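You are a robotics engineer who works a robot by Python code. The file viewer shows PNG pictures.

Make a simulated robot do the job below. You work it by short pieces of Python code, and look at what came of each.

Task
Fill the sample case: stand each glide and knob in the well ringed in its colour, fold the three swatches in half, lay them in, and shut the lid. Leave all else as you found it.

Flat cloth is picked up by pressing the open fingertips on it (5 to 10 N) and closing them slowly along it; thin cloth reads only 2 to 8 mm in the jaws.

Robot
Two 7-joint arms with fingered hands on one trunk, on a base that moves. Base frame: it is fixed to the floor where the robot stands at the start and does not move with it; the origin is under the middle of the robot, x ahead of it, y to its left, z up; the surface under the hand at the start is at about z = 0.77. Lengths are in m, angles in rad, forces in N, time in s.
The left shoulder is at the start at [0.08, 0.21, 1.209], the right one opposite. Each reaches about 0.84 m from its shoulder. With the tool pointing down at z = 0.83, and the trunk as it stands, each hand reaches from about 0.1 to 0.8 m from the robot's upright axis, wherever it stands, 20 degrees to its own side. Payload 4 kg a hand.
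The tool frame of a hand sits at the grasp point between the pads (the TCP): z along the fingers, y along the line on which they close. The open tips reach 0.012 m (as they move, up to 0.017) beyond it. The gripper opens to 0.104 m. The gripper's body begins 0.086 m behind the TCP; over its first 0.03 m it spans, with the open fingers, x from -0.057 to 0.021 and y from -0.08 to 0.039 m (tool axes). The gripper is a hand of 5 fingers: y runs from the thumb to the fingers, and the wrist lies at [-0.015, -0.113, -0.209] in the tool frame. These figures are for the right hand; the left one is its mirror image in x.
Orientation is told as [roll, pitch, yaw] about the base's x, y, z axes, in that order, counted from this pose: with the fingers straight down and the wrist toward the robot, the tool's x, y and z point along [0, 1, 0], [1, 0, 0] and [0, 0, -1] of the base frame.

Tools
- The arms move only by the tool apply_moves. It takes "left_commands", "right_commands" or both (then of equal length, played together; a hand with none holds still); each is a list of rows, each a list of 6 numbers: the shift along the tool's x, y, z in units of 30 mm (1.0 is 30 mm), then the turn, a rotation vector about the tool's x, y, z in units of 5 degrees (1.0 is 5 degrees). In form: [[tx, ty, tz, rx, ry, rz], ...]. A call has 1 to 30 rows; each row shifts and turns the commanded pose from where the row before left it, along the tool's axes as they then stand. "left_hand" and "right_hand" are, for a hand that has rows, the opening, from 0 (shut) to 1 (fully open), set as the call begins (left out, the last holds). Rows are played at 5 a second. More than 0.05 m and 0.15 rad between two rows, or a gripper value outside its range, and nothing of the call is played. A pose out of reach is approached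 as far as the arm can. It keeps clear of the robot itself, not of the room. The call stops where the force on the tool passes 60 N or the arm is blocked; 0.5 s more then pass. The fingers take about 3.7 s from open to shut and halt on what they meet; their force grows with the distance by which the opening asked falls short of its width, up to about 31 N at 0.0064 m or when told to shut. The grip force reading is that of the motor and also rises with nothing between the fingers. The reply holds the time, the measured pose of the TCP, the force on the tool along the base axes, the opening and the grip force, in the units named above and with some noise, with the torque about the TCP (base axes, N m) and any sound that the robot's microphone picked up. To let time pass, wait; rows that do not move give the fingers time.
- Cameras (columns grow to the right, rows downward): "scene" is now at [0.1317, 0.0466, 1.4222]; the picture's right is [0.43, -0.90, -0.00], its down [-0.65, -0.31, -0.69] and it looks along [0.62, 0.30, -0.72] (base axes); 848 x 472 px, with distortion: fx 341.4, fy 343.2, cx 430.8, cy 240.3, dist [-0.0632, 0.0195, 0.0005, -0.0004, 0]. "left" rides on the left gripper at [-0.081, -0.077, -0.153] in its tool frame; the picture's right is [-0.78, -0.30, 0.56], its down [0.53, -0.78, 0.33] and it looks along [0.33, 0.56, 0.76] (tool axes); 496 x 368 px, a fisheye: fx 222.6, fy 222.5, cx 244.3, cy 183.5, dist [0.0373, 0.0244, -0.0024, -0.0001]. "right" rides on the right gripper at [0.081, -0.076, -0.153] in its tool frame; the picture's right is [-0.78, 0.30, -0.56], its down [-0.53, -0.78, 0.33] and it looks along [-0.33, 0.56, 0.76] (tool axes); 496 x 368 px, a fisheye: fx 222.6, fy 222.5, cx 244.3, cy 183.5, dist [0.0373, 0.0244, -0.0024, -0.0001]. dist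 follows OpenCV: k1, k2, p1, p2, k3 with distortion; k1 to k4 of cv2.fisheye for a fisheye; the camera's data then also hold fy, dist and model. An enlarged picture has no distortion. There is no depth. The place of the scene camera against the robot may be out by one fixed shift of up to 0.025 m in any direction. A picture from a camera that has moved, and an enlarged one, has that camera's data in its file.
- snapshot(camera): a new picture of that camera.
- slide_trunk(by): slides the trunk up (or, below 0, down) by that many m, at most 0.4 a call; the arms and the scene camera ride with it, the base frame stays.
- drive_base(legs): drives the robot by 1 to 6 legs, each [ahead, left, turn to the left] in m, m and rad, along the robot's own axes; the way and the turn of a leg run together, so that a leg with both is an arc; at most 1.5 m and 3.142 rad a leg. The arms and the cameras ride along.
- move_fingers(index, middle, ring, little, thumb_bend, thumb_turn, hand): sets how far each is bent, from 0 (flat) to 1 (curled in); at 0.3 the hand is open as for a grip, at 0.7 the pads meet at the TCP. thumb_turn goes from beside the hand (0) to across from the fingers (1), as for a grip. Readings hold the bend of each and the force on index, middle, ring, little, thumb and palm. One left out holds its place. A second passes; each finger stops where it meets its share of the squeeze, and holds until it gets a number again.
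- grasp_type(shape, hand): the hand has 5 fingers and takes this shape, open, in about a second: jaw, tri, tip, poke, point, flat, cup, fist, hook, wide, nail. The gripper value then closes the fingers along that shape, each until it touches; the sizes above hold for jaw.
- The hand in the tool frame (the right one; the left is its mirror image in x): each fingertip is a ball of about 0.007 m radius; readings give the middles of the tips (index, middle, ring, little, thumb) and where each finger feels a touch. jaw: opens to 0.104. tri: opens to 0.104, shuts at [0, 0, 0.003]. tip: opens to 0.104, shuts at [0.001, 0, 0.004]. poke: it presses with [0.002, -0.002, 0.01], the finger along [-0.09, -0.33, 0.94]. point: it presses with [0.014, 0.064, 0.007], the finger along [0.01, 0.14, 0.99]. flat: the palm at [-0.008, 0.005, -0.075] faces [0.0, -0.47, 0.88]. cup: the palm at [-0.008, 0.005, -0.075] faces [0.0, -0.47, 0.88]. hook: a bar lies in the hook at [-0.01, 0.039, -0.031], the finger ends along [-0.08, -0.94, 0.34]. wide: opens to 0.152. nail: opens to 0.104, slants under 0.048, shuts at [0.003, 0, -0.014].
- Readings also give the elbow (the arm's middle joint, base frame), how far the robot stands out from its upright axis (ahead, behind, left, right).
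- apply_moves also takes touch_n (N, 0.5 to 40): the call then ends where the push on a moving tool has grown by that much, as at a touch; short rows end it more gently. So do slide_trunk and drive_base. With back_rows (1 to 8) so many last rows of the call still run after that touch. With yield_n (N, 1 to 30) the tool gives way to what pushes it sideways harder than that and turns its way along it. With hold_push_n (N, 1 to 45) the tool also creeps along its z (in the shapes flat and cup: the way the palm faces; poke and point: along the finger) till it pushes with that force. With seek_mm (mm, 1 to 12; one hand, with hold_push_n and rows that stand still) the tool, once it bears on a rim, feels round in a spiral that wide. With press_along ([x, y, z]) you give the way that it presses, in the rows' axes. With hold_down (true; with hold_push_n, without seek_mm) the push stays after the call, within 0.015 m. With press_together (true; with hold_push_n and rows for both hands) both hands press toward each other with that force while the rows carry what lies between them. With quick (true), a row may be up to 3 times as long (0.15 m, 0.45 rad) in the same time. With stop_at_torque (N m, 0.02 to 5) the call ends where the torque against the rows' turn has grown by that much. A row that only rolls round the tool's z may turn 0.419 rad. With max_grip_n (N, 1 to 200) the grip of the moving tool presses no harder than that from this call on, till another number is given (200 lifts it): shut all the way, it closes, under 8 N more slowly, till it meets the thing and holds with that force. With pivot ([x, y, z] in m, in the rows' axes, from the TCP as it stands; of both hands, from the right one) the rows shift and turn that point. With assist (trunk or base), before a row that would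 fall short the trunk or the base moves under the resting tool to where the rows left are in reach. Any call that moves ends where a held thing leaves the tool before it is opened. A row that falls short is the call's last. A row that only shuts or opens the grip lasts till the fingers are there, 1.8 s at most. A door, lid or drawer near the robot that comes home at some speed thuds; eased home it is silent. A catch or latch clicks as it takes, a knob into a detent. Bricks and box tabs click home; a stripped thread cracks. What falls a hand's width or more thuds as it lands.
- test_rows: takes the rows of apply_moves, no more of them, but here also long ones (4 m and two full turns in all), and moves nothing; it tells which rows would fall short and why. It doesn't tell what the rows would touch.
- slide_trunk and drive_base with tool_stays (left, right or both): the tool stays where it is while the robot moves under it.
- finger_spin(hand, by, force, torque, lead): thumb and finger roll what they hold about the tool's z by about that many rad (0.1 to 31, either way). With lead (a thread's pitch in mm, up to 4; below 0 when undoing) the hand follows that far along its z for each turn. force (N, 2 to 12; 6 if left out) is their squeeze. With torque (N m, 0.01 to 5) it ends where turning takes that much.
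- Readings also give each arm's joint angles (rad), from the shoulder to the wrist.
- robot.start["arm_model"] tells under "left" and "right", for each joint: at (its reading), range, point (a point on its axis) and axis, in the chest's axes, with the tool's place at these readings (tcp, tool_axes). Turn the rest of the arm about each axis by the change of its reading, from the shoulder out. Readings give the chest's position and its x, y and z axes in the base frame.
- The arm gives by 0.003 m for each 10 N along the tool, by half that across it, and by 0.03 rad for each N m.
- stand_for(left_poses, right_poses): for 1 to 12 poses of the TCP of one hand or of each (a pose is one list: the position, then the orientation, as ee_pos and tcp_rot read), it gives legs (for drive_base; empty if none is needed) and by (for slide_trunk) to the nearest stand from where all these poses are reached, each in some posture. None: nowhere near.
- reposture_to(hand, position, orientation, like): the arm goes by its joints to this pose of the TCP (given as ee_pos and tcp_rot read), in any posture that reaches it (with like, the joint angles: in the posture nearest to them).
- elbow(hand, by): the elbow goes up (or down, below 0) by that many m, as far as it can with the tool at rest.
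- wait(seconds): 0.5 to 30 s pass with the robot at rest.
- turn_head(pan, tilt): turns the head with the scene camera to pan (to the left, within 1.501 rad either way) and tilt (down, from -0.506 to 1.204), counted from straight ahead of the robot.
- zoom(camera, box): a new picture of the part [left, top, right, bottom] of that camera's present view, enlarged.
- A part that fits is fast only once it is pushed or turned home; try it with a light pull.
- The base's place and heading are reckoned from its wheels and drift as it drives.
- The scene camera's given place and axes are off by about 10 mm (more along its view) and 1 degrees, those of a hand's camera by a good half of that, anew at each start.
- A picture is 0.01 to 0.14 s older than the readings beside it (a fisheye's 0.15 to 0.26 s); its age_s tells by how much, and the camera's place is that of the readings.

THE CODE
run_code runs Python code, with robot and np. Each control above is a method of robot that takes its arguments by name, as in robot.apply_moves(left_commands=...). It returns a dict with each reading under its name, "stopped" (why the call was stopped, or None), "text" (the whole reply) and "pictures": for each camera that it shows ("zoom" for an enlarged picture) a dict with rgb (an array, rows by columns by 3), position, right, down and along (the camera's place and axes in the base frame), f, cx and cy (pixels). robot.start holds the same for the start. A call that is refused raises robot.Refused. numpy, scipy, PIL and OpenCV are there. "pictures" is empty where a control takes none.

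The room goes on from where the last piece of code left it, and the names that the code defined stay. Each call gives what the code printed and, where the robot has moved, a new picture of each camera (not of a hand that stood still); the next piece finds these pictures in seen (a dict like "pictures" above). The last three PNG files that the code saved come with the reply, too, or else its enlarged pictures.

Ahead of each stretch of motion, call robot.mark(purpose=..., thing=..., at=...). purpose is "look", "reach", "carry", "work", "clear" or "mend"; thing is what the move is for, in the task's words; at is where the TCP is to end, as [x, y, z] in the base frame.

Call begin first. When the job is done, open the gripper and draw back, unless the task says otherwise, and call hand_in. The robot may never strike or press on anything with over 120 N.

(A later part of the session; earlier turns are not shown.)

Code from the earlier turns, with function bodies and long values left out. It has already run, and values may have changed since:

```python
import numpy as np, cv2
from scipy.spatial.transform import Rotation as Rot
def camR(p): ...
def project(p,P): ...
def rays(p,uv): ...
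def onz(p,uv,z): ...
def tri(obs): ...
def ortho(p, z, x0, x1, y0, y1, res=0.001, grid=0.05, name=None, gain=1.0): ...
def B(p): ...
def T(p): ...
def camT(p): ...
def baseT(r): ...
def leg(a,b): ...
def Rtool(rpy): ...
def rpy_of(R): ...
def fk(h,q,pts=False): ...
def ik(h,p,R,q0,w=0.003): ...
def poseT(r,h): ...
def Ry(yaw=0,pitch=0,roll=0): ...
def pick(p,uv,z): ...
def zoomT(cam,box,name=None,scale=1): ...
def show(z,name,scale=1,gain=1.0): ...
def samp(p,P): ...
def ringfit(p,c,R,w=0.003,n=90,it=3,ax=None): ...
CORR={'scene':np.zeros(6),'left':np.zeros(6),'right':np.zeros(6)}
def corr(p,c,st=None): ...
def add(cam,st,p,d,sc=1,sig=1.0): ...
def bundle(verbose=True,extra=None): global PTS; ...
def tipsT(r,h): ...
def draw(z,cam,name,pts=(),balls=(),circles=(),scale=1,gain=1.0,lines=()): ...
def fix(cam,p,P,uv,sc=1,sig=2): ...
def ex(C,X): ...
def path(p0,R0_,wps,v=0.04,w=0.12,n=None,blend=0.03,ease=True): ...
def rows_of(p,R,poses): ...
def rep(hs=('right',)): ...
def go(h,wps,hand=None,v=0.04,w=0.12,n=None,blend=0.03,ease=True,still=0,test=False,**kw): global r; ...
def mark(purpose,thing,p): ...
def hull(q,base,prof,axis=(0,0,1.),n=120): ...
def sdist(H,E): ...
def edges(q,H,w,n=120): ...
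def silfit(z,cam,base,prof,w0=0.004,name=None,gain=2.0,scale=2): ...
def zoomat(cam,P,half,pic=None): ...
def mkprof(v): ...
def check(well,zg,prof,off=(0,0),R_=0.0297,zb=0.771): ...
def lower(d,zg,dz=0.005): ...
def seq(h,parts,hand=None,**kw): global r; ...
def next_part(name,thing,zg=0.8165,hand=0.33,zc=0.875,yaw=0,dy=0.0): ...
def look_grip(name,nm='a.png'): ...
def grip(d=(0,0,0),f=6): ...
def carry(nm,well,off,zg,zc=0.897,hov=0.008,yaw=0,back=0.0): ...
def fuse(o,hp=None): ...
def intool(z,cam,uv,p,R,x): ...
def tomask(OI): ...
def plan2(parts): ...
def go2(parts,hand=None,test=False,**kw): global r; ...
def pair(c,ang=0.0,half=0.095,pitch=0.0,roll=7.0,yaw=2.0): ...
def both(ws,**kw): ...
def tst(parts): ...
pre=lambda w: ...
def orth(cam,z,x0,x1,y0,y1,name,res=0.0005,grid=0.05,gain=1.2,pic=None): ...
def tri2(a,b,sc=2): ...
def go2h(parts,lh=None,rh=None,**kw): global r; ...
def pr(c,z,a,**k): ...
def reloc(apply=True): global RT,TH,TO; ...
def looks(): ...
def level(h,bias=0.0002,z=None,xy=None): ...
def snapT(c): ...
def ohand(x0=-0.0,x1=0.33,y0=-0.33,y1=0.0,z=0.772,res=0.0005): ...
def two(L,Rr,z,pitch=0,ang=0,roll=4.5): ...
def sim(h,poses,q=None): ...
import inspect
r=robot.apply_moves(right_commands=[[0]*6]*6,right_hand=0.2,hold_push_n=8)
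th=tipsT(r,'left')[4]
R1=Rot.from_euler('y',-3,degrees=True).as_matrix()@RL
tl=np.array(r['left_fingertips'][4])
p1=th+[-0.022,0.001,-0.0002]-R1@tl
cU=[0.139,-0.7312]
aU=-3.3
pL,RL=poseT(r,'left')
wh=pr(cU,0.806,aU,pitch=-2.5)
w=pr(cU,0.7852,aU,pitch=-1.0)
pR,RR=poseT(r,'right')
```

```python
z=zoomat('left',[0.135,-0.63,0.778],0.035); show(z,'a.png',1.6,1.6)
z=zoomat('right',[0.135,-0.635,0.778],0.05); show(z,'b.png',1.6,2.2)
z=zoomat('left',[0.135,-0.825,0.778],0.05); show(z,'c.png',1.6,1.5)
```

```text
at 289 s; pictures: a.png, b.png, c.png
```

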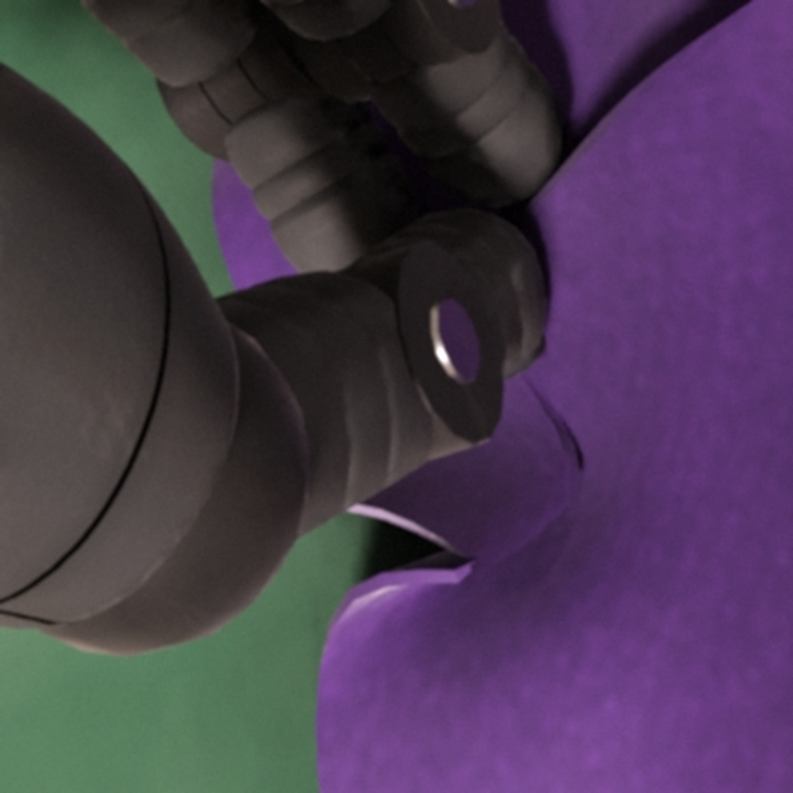

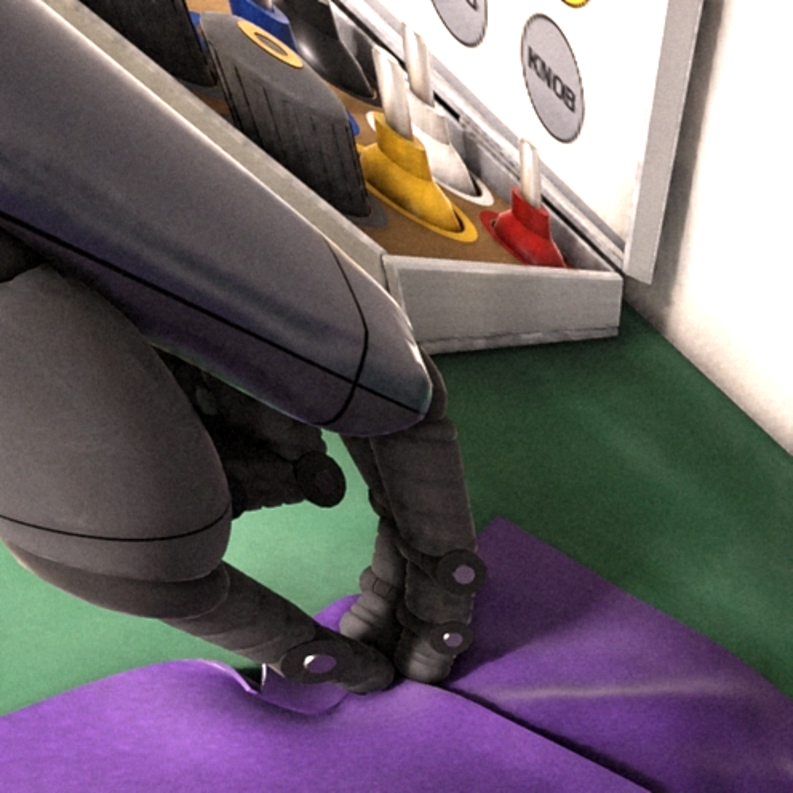

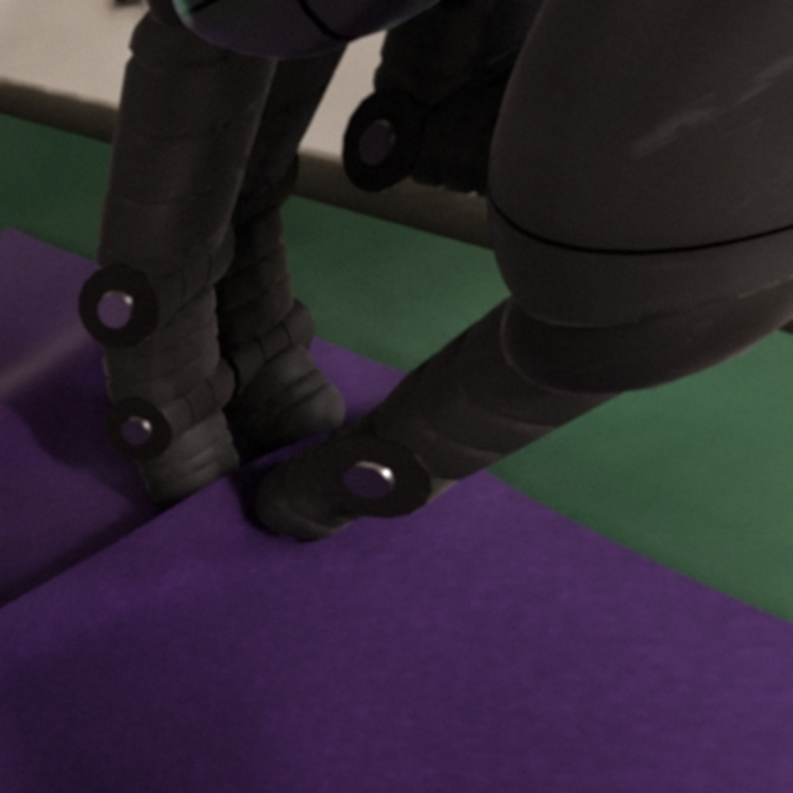

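```python
go2h([4],lh=0,rh=0,hold_push_n=4,max_grip_n=200)
print(tipsT(r,'left')[[0,1,4]],tipsT(r,'right')[[0,1,4]])
c=(poseT(r,'left')[0]+poseT(r,'right')[0])/2
w=pr([c[0]+0.001,c[1]],0.803,aU,half=0.0928,roll=4,pitch=-1.5)
mark('carry','purple swatch',w['right'][0])
go2h([both([w],n=4)])
looks(); ohand(-0.02,0.31,-0.90,-0.57,0.772)
```

```text
t 290.6 stopped stopped in row 4 (left hand): the held thing left the tool; the commanded pose is now the measured one []
left [ 0.1445 -0.6371  0.7811] [-3.3 -0.9 -4.3] F [ 1.  -0.5  1. ] w 0.0 g 30.9 [0.0, 0.2, 0.1, 0.0, 0.0, 0.0] q [ 0.72  0.83 -2.13  1.72  0.02 -1.12  1.57]
right [ 0.1344 -0.8234  0.7819] [ 3.5 -2.  -2.3] F [ 0.  -0.7  1.4] w 0.0021 g 31.1 [0.0, 0.1, 0.0, 0.0, 0.0, 0.0] q [-0.57 -0.29  0.23  1.83 -0.18 -0.9   0.49]
["left joints allow a turn about the tool's z of: [6.283, -2.094]", "right joints allow a turn about the tool's z of: [3.491, -2.269]", 'stopped in row 4 (left hand): the held thing left the tool; the commanded pose is now the measured one']
[[ 0.145  -0.6455  0.7792]
 [ 0.1372 -0.6269  0.7847]
 [ 0.1504 -0.6371  0.7842]] [[ 0.1431 -0.8137  0.7789]
 [ 0.1388 -0.8327  0.778 ]
 [ 0.1286 -0.822   0.7812]]
t 292.0 stopped None []
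left [ 0.146  -0.6375  0.8022] [-3.8 -1.3 -4.3] F [ 1.   0.7 -0.7] w 0.0 g 7.5 [0.1, 0.0, 0.0, 0.0, 0.0, 0.1] q [ 0.73  0.86 -2.11  1.78  0.04 -1.15  1.54]
right [ 0.1348 -0.8244  0.8027] [ 4.  -1.3 -2.4] F [-1.1 -2.  -0.7] w 0.0 g 31.2 [0.0, 0.0, 0.1, 0.0, 0.0, 0.0] q [-0.56 -0.27  0.25  1.89 -0.14 -0.99  0.45]
["left joints allow a turn about the tool's z of: [6.283, -1.92]", "right joints allow a turn about the tool's z of: [3.491, -2.094]"]
at 292 s; pictures: scene, right, left, a.png, b.png, c.png
```

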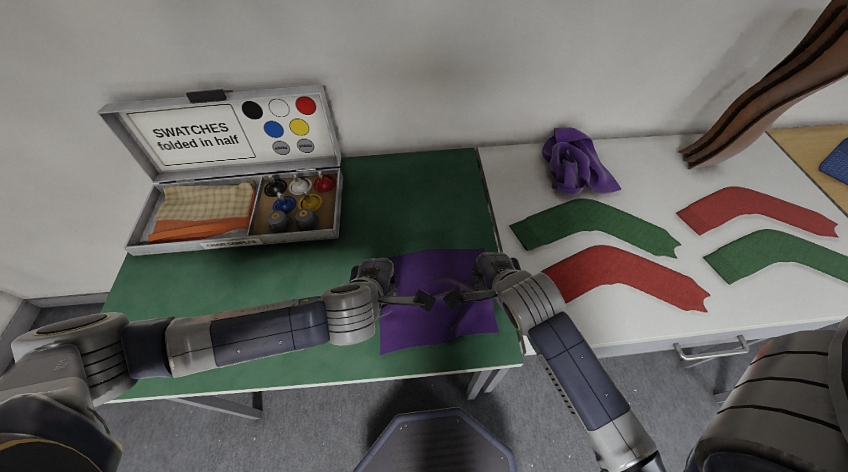

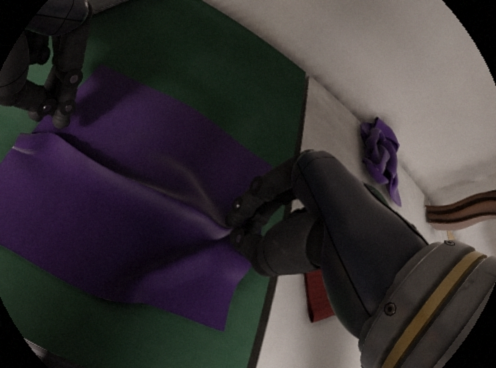

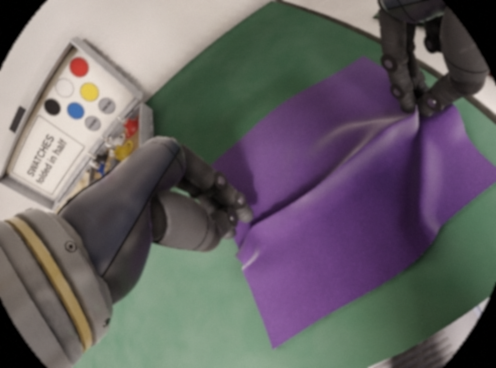

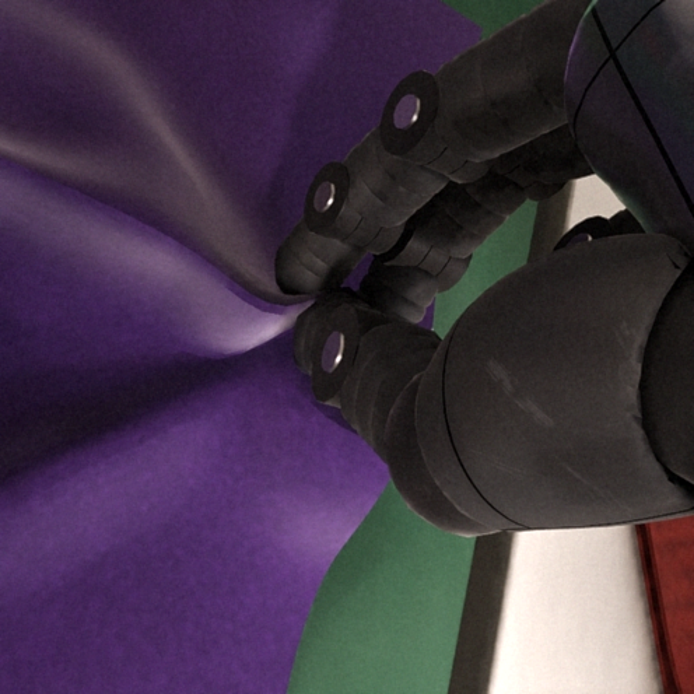

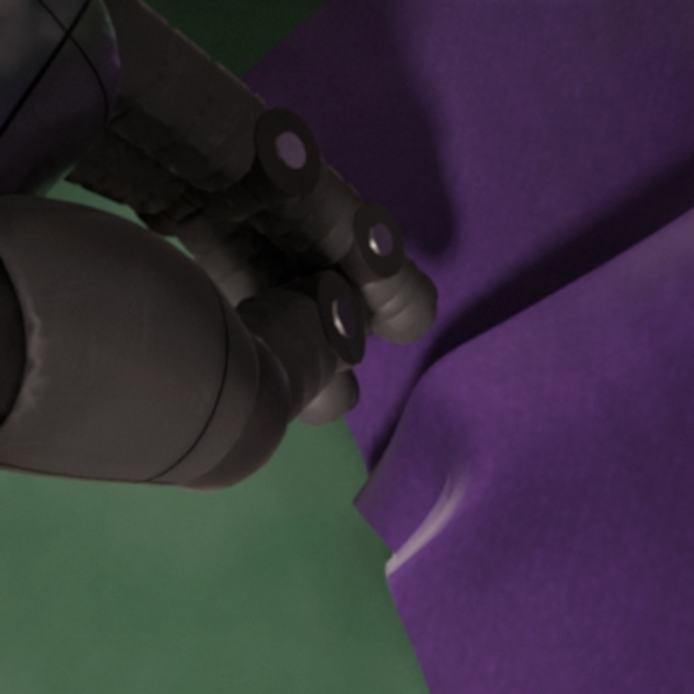

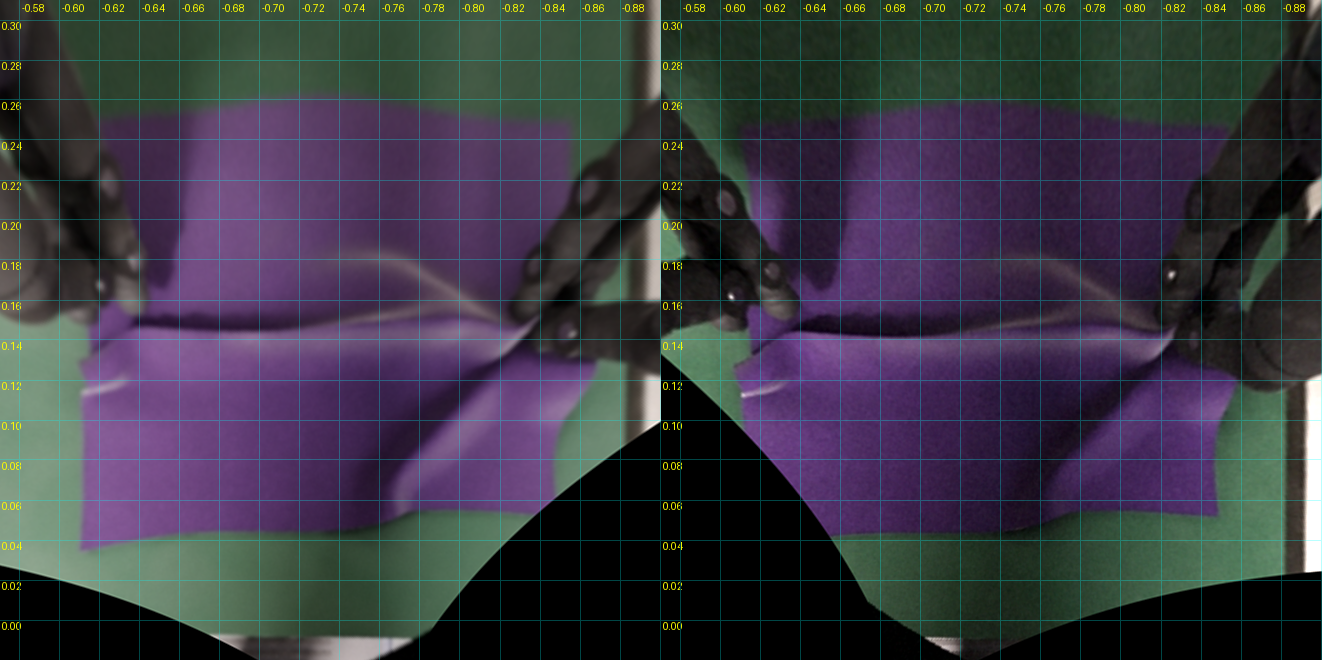

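```python
w=pr([0.1308,-0.7322],0.7852,-3.0,pitch=1.3)
pl,Rl=w['left']; print(pl)
pL,RL=poseT(r,'left')
mark('mend','purple swatch',pl)
seq('left',[dict(wps=[(pl+[0,0,0.018],Rl)],n=5),dict(wps=[(pl,Rl)],n=6)],hand=0.48)
print(tipsT(r,'left')[[0,1,4]])
looks(); ohand(-0.02,0.31,-0.90,-0.57,0.772)
z=zoomat('right',[0.135,-0.635,0.778],0.05); show(z,'a.png',1.6,2.2)
```

```text
[ 0.1357 -0.6383  0.7852]
t 294.7 stopped None []
left [ 0.1359 -0.6383  0.7854] [-3.7  1.1 -4. ] F [-0.2 -0.7 -0.3] w 0.0504 g 0.1 [0.0, 0.1, 0.0, 0.0, 0.0, 0.0] q [ 0.72  0.84 -2.12  1.75  0.07 -1.14  1.55]
["left joints allow a turn about the tool's z of: [6.283, -2.094]"]
[[ 0.1677 -0.6497  0.7818]
 [ 0.1689 -0.6314  0.7805]
 [ 0.103  -0.6366  0.784 ]]
at 295 s; pictures: scene, left, b.png, c.png, a.png
```

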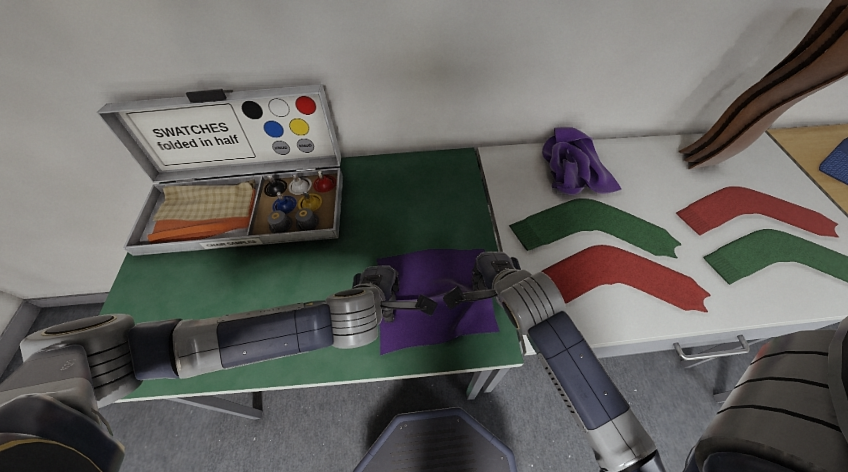

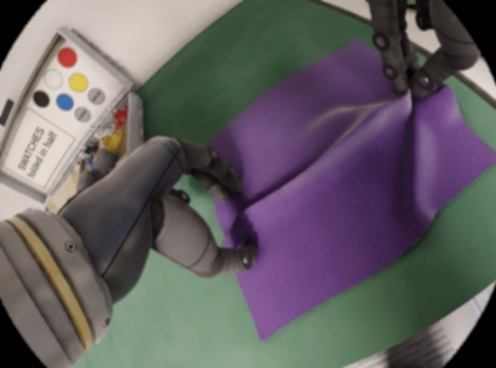

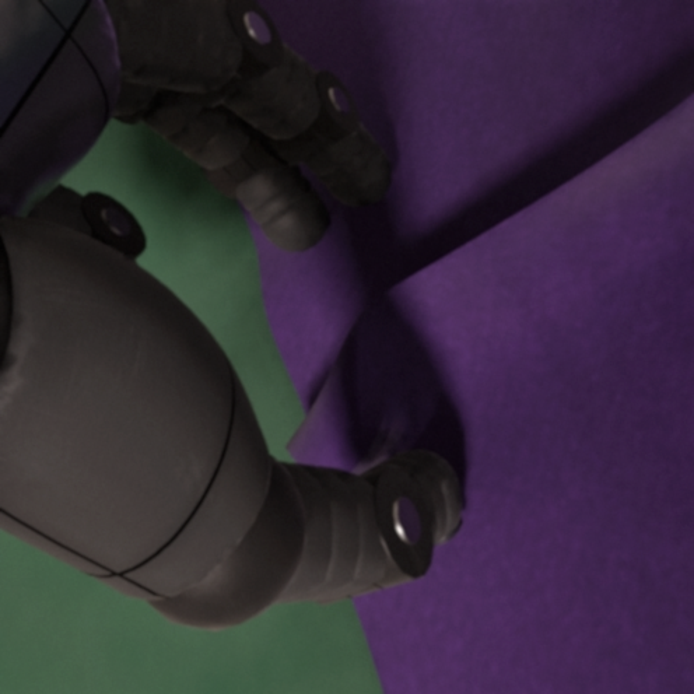

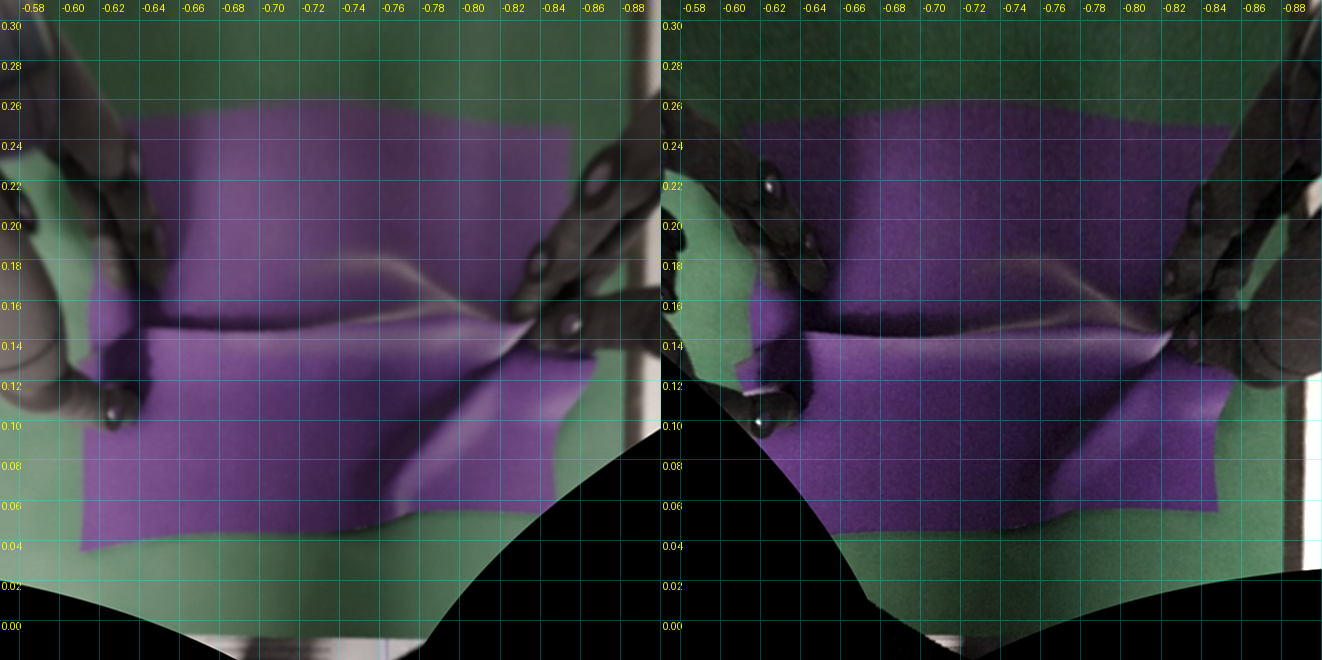

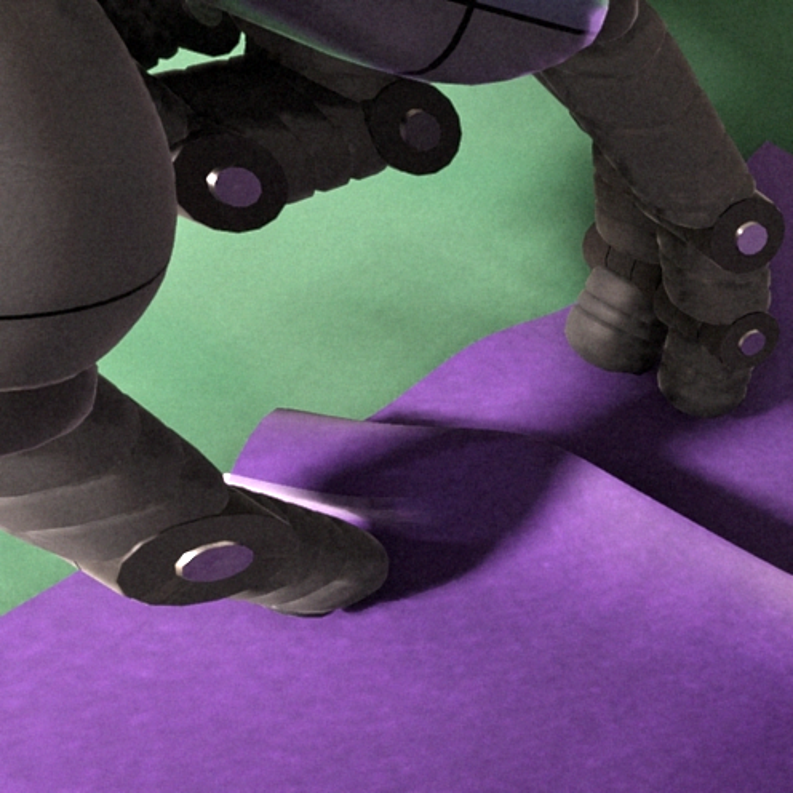

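```python
mark('work','purple swatch',poseT(r,'left')[0])
seq('left',[4],hold_push_n=5)
print(tipsT(r,'left')[[0,1,4]])
seq('left',[5],hand=0.2,hold_push_n=5)
print(tipsT(r,'left')[[0,1,4]])
looks(); ohand(-0.02,0.31,-0.90,-0.57,0.772)
z=zoomat('right',[0.135,-0.635,0.778],0.05); show(z,'a.png',1.6,2.2)
```

```text
t 295.6 stopped None []
left [ 0.1366 -0.6386  0.7831] [-3.7  0.7 -4. ] F [ 0.3 -0.6  5.8] w 0.0503 g 0.1 [0.0, 0.0, 0.0, 0.0, 0.1, 0.1] q [ 0.72  0.83 -2.13  1.74  0.05 -1.13  1.56]
["left joints allow a turn about the tool's z of: [6.283, -2.094]"]
[[ 0.1684 -0.65    0.7797]
 [ 0.1682 -0.6318  0.7787]
 [ 0.1038 -0.636   0.7806]]
t 297.1 stopped stopped in row 3 (left hand): the held thing left the tool; the commanded pose is now the measured one []
left [ 0.1346 -0.6389  0.7825] [-3.7  1.1 -4. ] F [-0.7  1.   3.8] w 0.0184 g 0.1 [0.0, 0.0, 0.1, 0.0, 0.0, 0.0] q [ 0.72  0.83 -2.13  1.74  0.06 -1.13  1.55]
["left joints allow a turn about the tool's z of: [6.283, -2.094]", 'stopped in row 3 (left hand): the held thing left the tool; the commanded pose is now the measured one']
[[ 0.1505 -0.649   0.778 ]
 [ 0.1496 -0.6319  0.7784]
 [ 0.1171 -0.6378  0.7797]]
at 297 s; pictures: scene, left, b.png, c.png, a.png
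```

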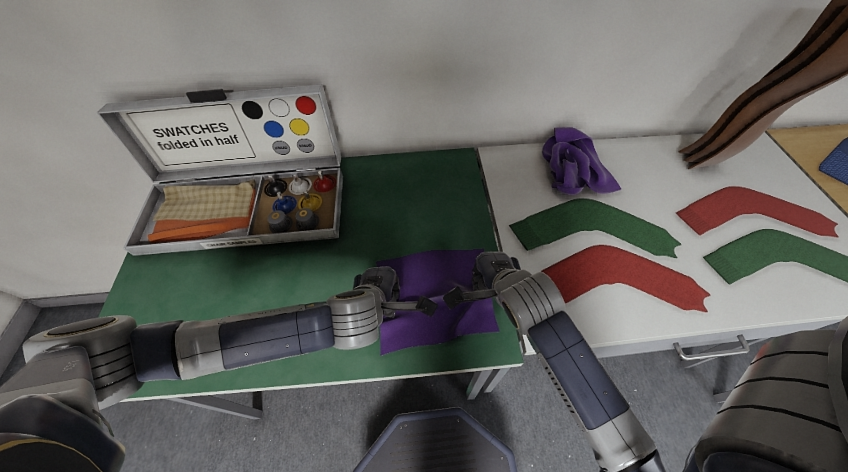

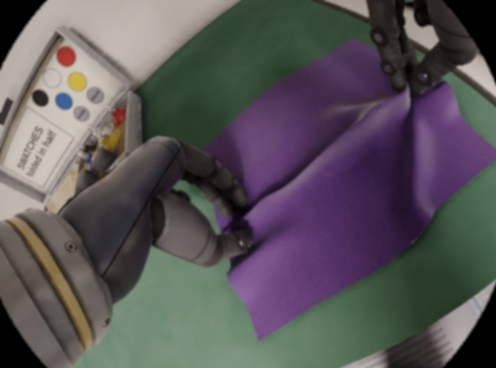

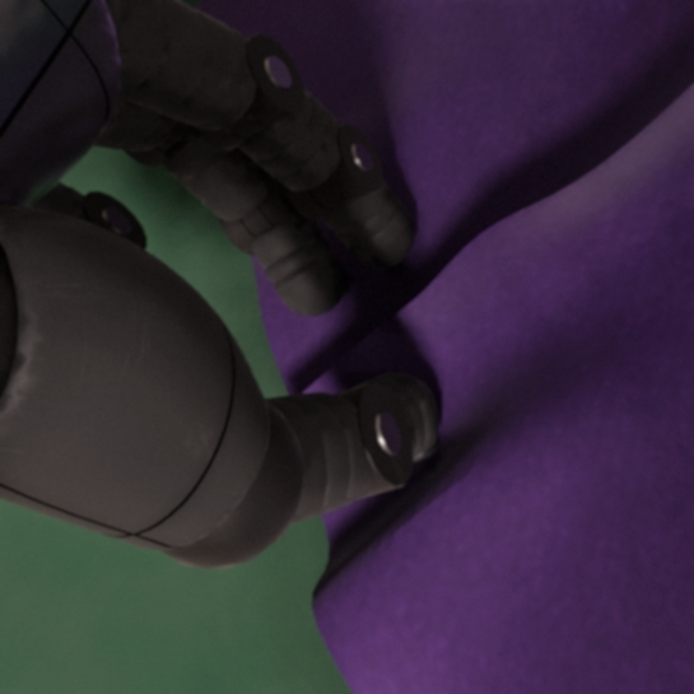

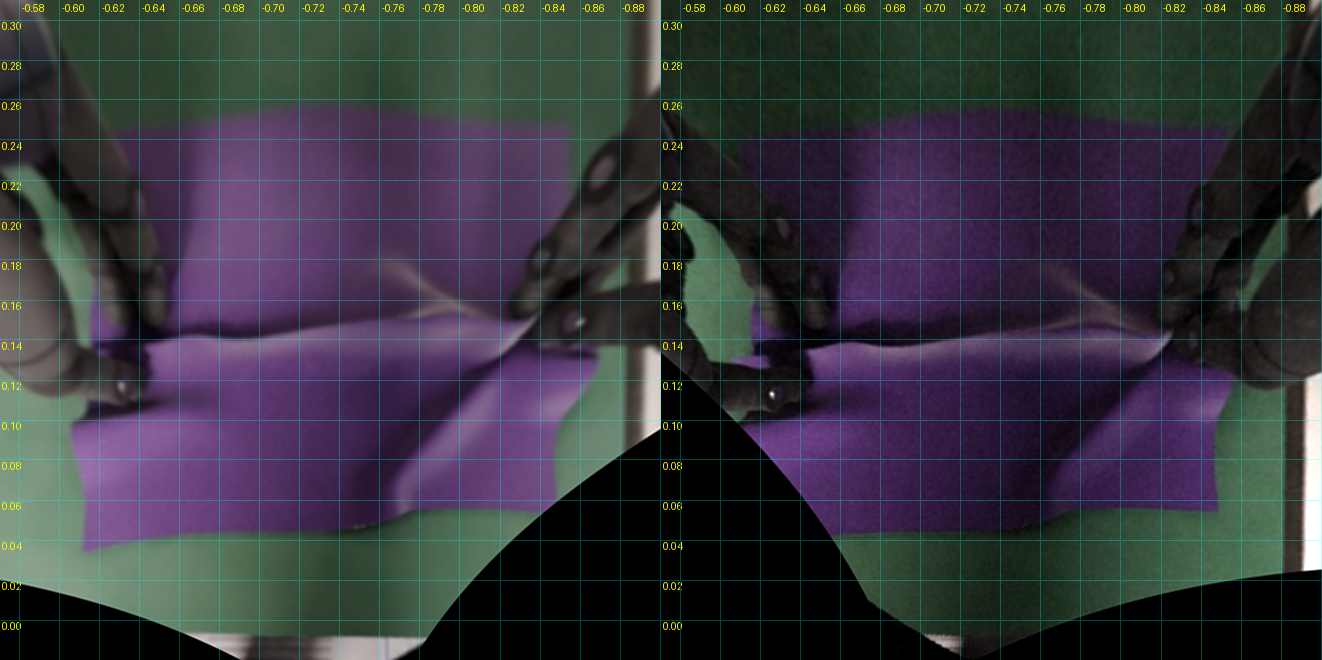

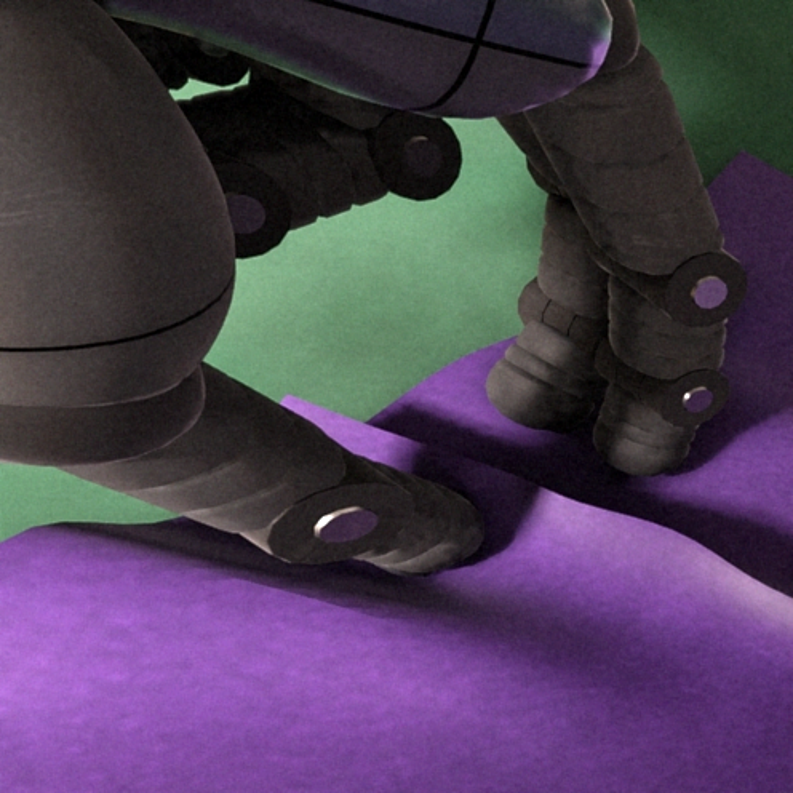

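```python
pL,RL=poseT(r,'left')
seq('left',[dict(wps=[(pL+[0.004,0,0],Rot.from_euler('y',-1.5,degrees=True).as_matrix()@RL)],n=3,ease=False),2],hand=0,hold_push_n=4)
print(tipsT(r,'left')[[0,1,4]])
z=zoomat('right',[0.135,-0.635,0.778],0.05); show(z,'a.png',1.6,2.2)
z=zoomat('left',[0.135,-0.635,0.778],0.04); show(z,'b.png',1.6,1.6)
```

```text
t 298.8 stopped None []
left [ 0.1393 -0.6394  0.7835] [-3.8 -0.3 -4.1] F [-0.4 -0.4  6.2] w 0.0 g 31.0 [0.1, 0.0, 0.1, 0.1, 0.0, 0.0] q [ 0.72  0.83 -2.13  1.74  0.03 -1.13  1.56]
["left joints allow a turn about the tool's z of: [6.283, -2.094]"]
[[ 0.1411 -0.6483  0.7801]
 [ 0.1453 -0.6306  0.7796]
 [ 0.1337 -0.6393  0.7804]]
at 300 s; pictures: scene, left, a.png, b.png
```

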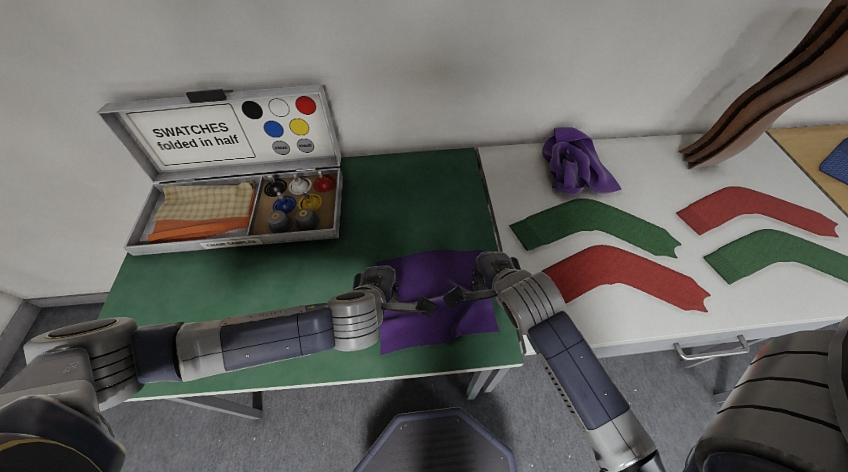

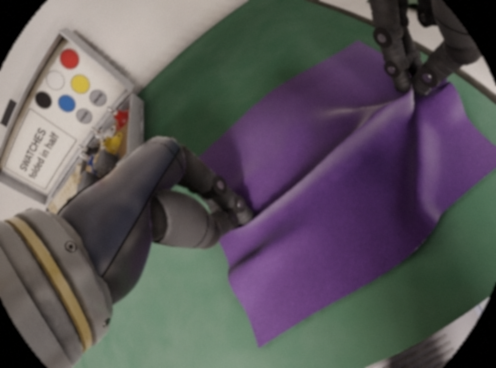

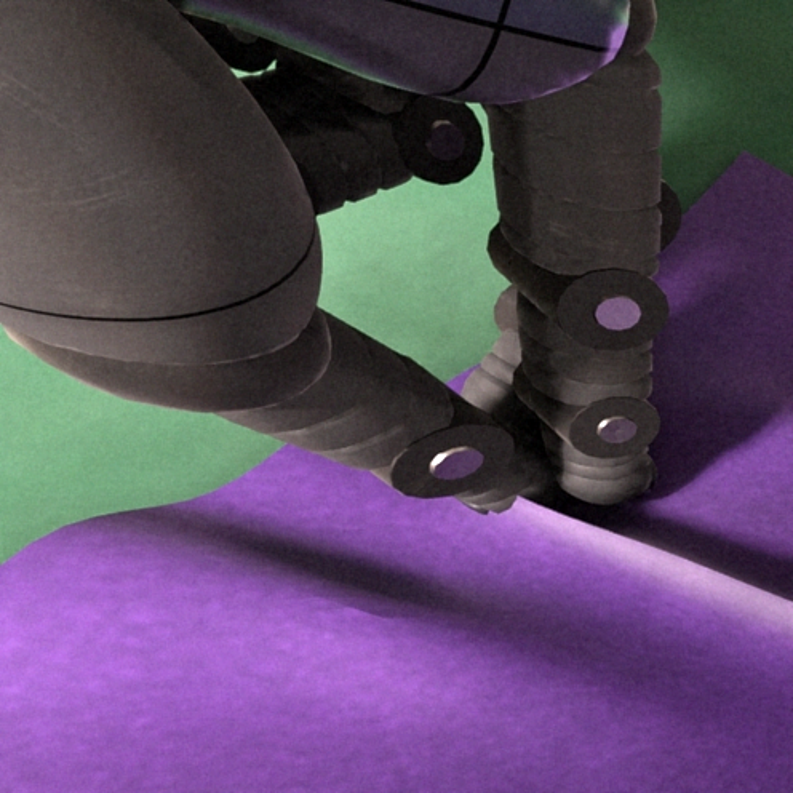

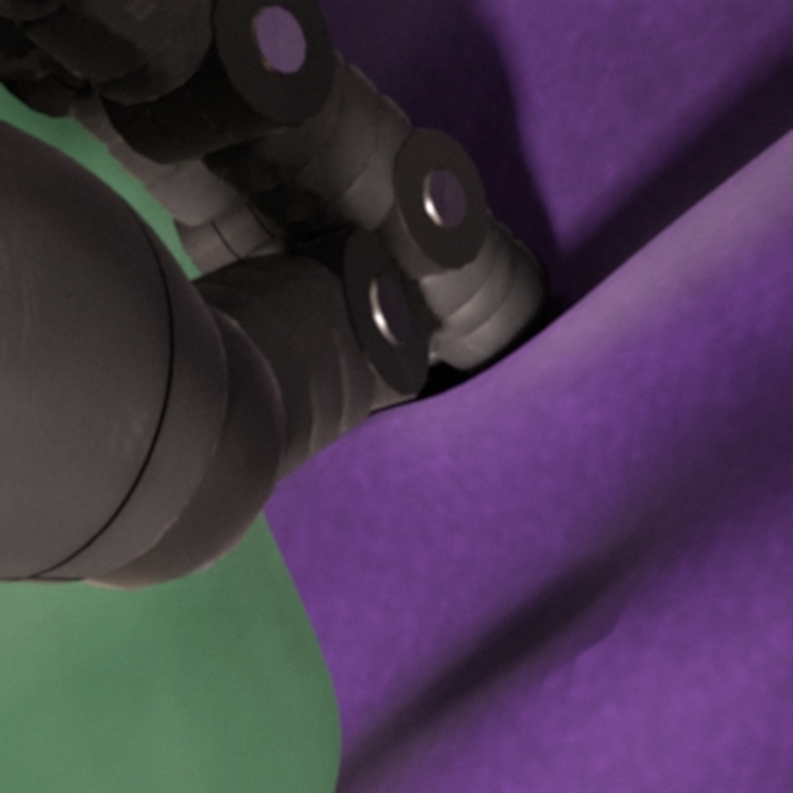

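```python
pL,RL=poseT(r,'left')
mark('mend','purple swatch',pL+[0,0,0.018])
seq('left',[dict(wps=[(pL+[0,0,0.02],RL)],n=4)])
ohand(-0.02,0.31,-0.90,-0.57,0.772)
z=zoomat('right',[0.125,-0.635,0.778],0.05); show(z,'a.png',1.6,2.2)
z=zoomat('left',[0.125,-0.635,0.778],0.05); show(z,'b.png',1.6,1.6)
```

```text
t 301.0 stopped None []
left [ 0.1392 -0.639   0.8013] [-3.7 -0.3 -4.1] F [ 0.2 -0.4 -1.6] w 0.0 g 13.6 [0.0, 0.1, 0.0, 0.0, 0.0, 0.0] q [ 0.73  0.85 -2.1   1.79  0.06 -1.17  1.54]
["left joints allow a turn about the tool's z of: [6.283, -1.396]"]
at 301 s; pictures: scene, left, c.png, a.png, b.png
```

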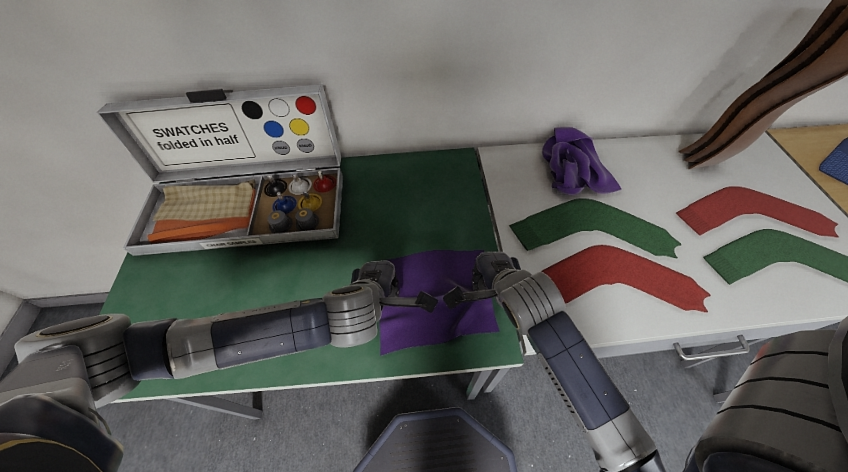

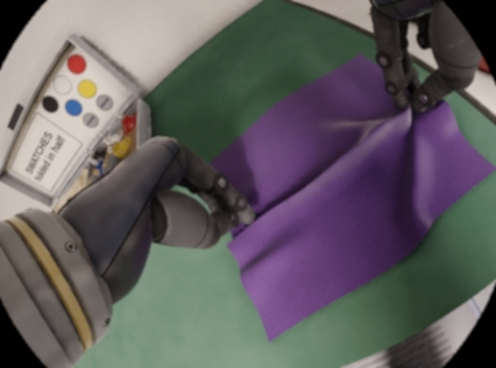

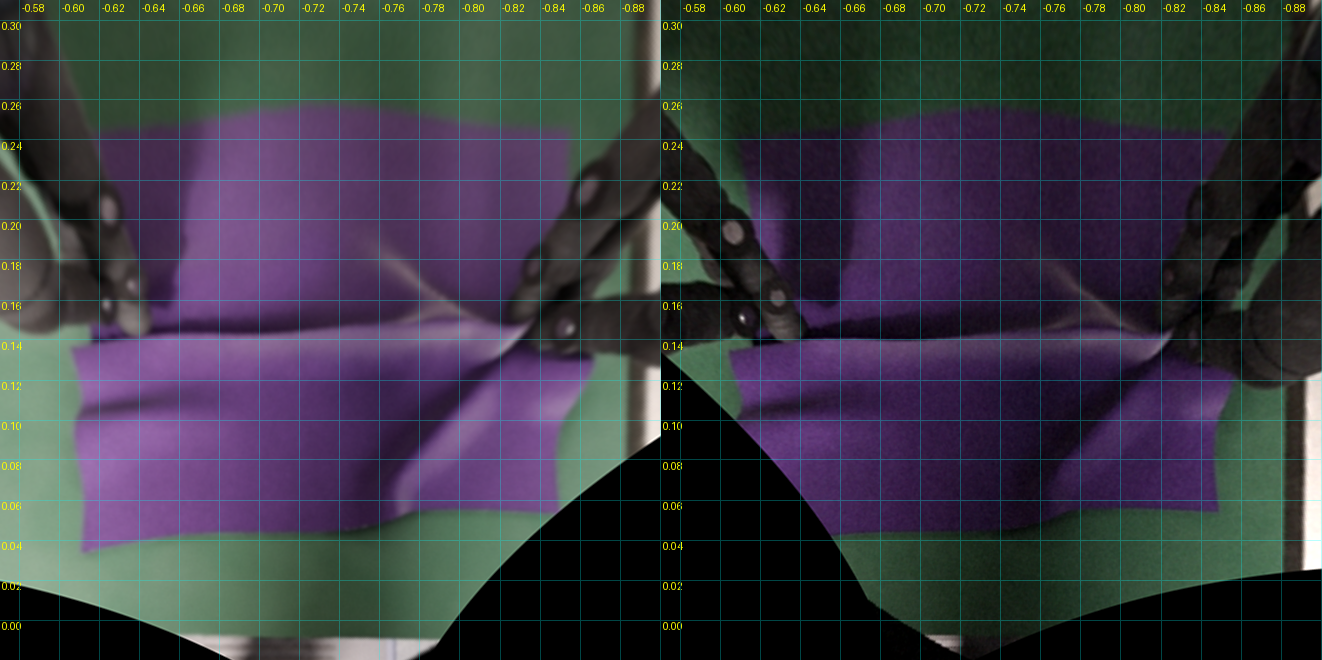

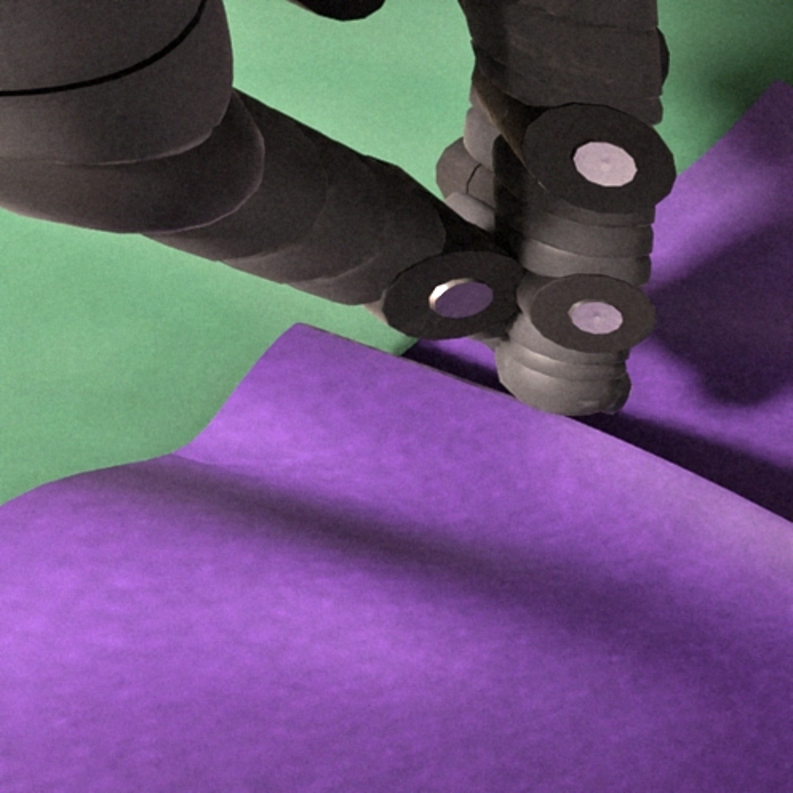

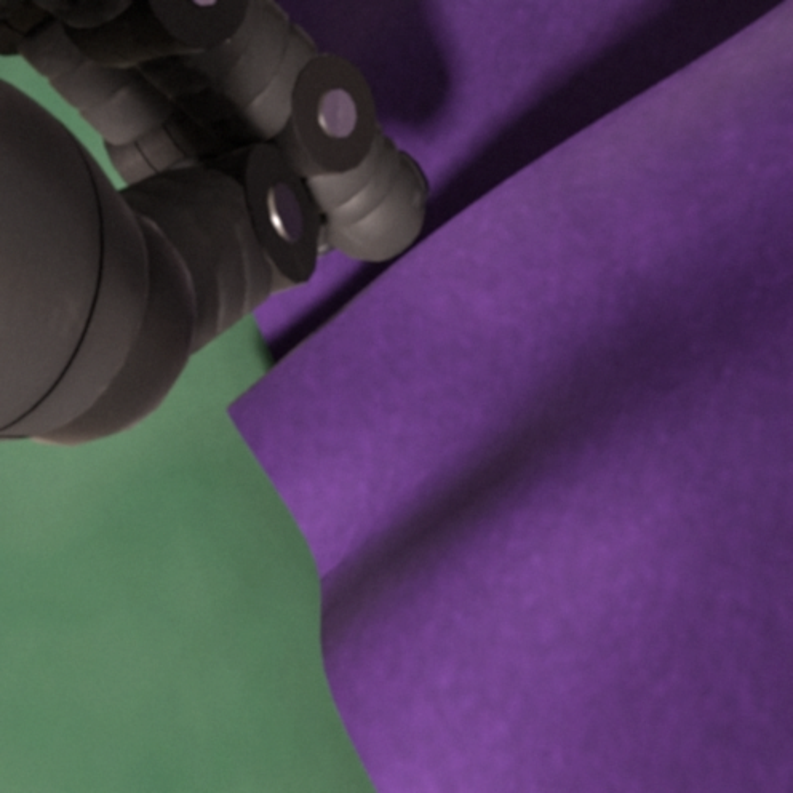

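```python
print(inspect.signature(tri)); 
zr=zoomat('right',[0.125,-0.635,0.778],0.05); zl=zoomat('left',[0.125,-0.635,0.778],0.05)
print(zr['rgb'].shape,zl['rgb'].shape)
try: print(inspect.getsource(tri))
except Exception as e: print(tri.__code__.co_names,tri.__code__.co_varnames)
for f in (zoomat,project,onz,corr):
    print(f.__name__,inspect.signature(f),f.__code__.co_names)
```

```text
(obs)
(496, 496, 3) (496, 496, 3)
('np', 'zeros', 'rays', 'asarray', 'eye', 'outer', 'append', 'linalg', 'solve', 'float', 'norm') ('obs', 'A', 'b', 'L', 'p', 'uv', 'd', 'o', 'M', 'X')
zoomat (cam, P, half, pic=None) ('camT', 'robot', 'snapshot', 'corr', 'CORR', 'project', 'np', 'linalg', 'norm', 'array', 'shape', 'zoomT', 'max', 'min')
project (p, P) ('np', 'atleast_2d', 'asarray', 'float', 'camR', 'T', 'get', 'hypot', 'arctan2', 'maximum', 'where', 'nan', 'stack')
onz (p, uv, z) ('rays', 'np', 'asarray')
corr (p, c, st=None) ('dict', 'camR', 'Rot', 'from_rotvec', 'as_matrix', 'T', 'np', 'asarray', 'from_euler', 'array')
at 301 s; pictures: 563_zoom.png, 565_zoom.png
```

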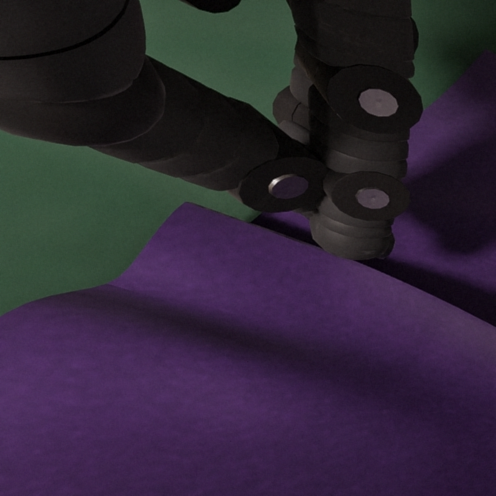

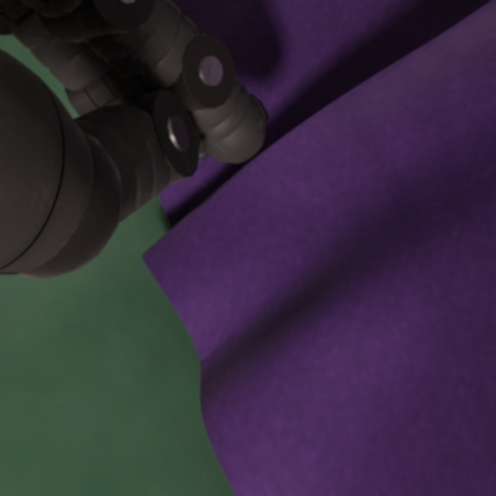

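```python
qr=corr(zr,CORR['right']); ql=corr(zl,CORR['left'])
print(qr['position'],ql['position'])
print(tri([(qr,(185,202.5)),(ql,(142.5,256.3))]))
print(tri([(qr,(112.5,284.4)),(ql,(201.3,361.3))]))
for zz in (0.775,0.78,0.785,0.79):
    print(zz,onz(qr,(185,202.5),zz),onz(ql,(142.5,256.3),zz), onz(ql,(260,155),zz))
z=zoomat('scene',[0.135,-0.70,0.778],0.1); show(z,'a.png',1.3,1.7)
```

```text
[ 0.0658 -0.7501  0.9614] [ 0.0499 -0.7102  0.9589]
(array([ 0.1304, -0.6117,  0.7822]), [0.000103714076183336, 0.00010371407618344332])
(array([ 0.1076, -0.6108,  0.7706]), [1.8402944439467652e-05, 1.8402944439494747e-05])
0.775 [[ 0.1329 -0.6063  0.775 ]] [[ 0.1338 -0.6077  0.775 ]] [[ 0.1392 -0.644   0.775 ]]
0.78 [[ 0.1311 -0.6101  0.78  ]] [[ 0.1315 -0.6105  0.78  ]] [[ 0.1368 -0.6458  0.78  ]]
0.785 [[ 0.1293 -0.614   0.785 ]] [[ 0.1292 -0.6132  0.785 ]] [[ 0.1344 -0.6476  0.785 ]]
0.79 [[ 0.1275 -0.6179  0.79  ]] [[ 0.1269 -0.616   0.79  ]] [[ 0.132  -0.6494  0.79  ]]
at 301 s; pictures: a.png
```

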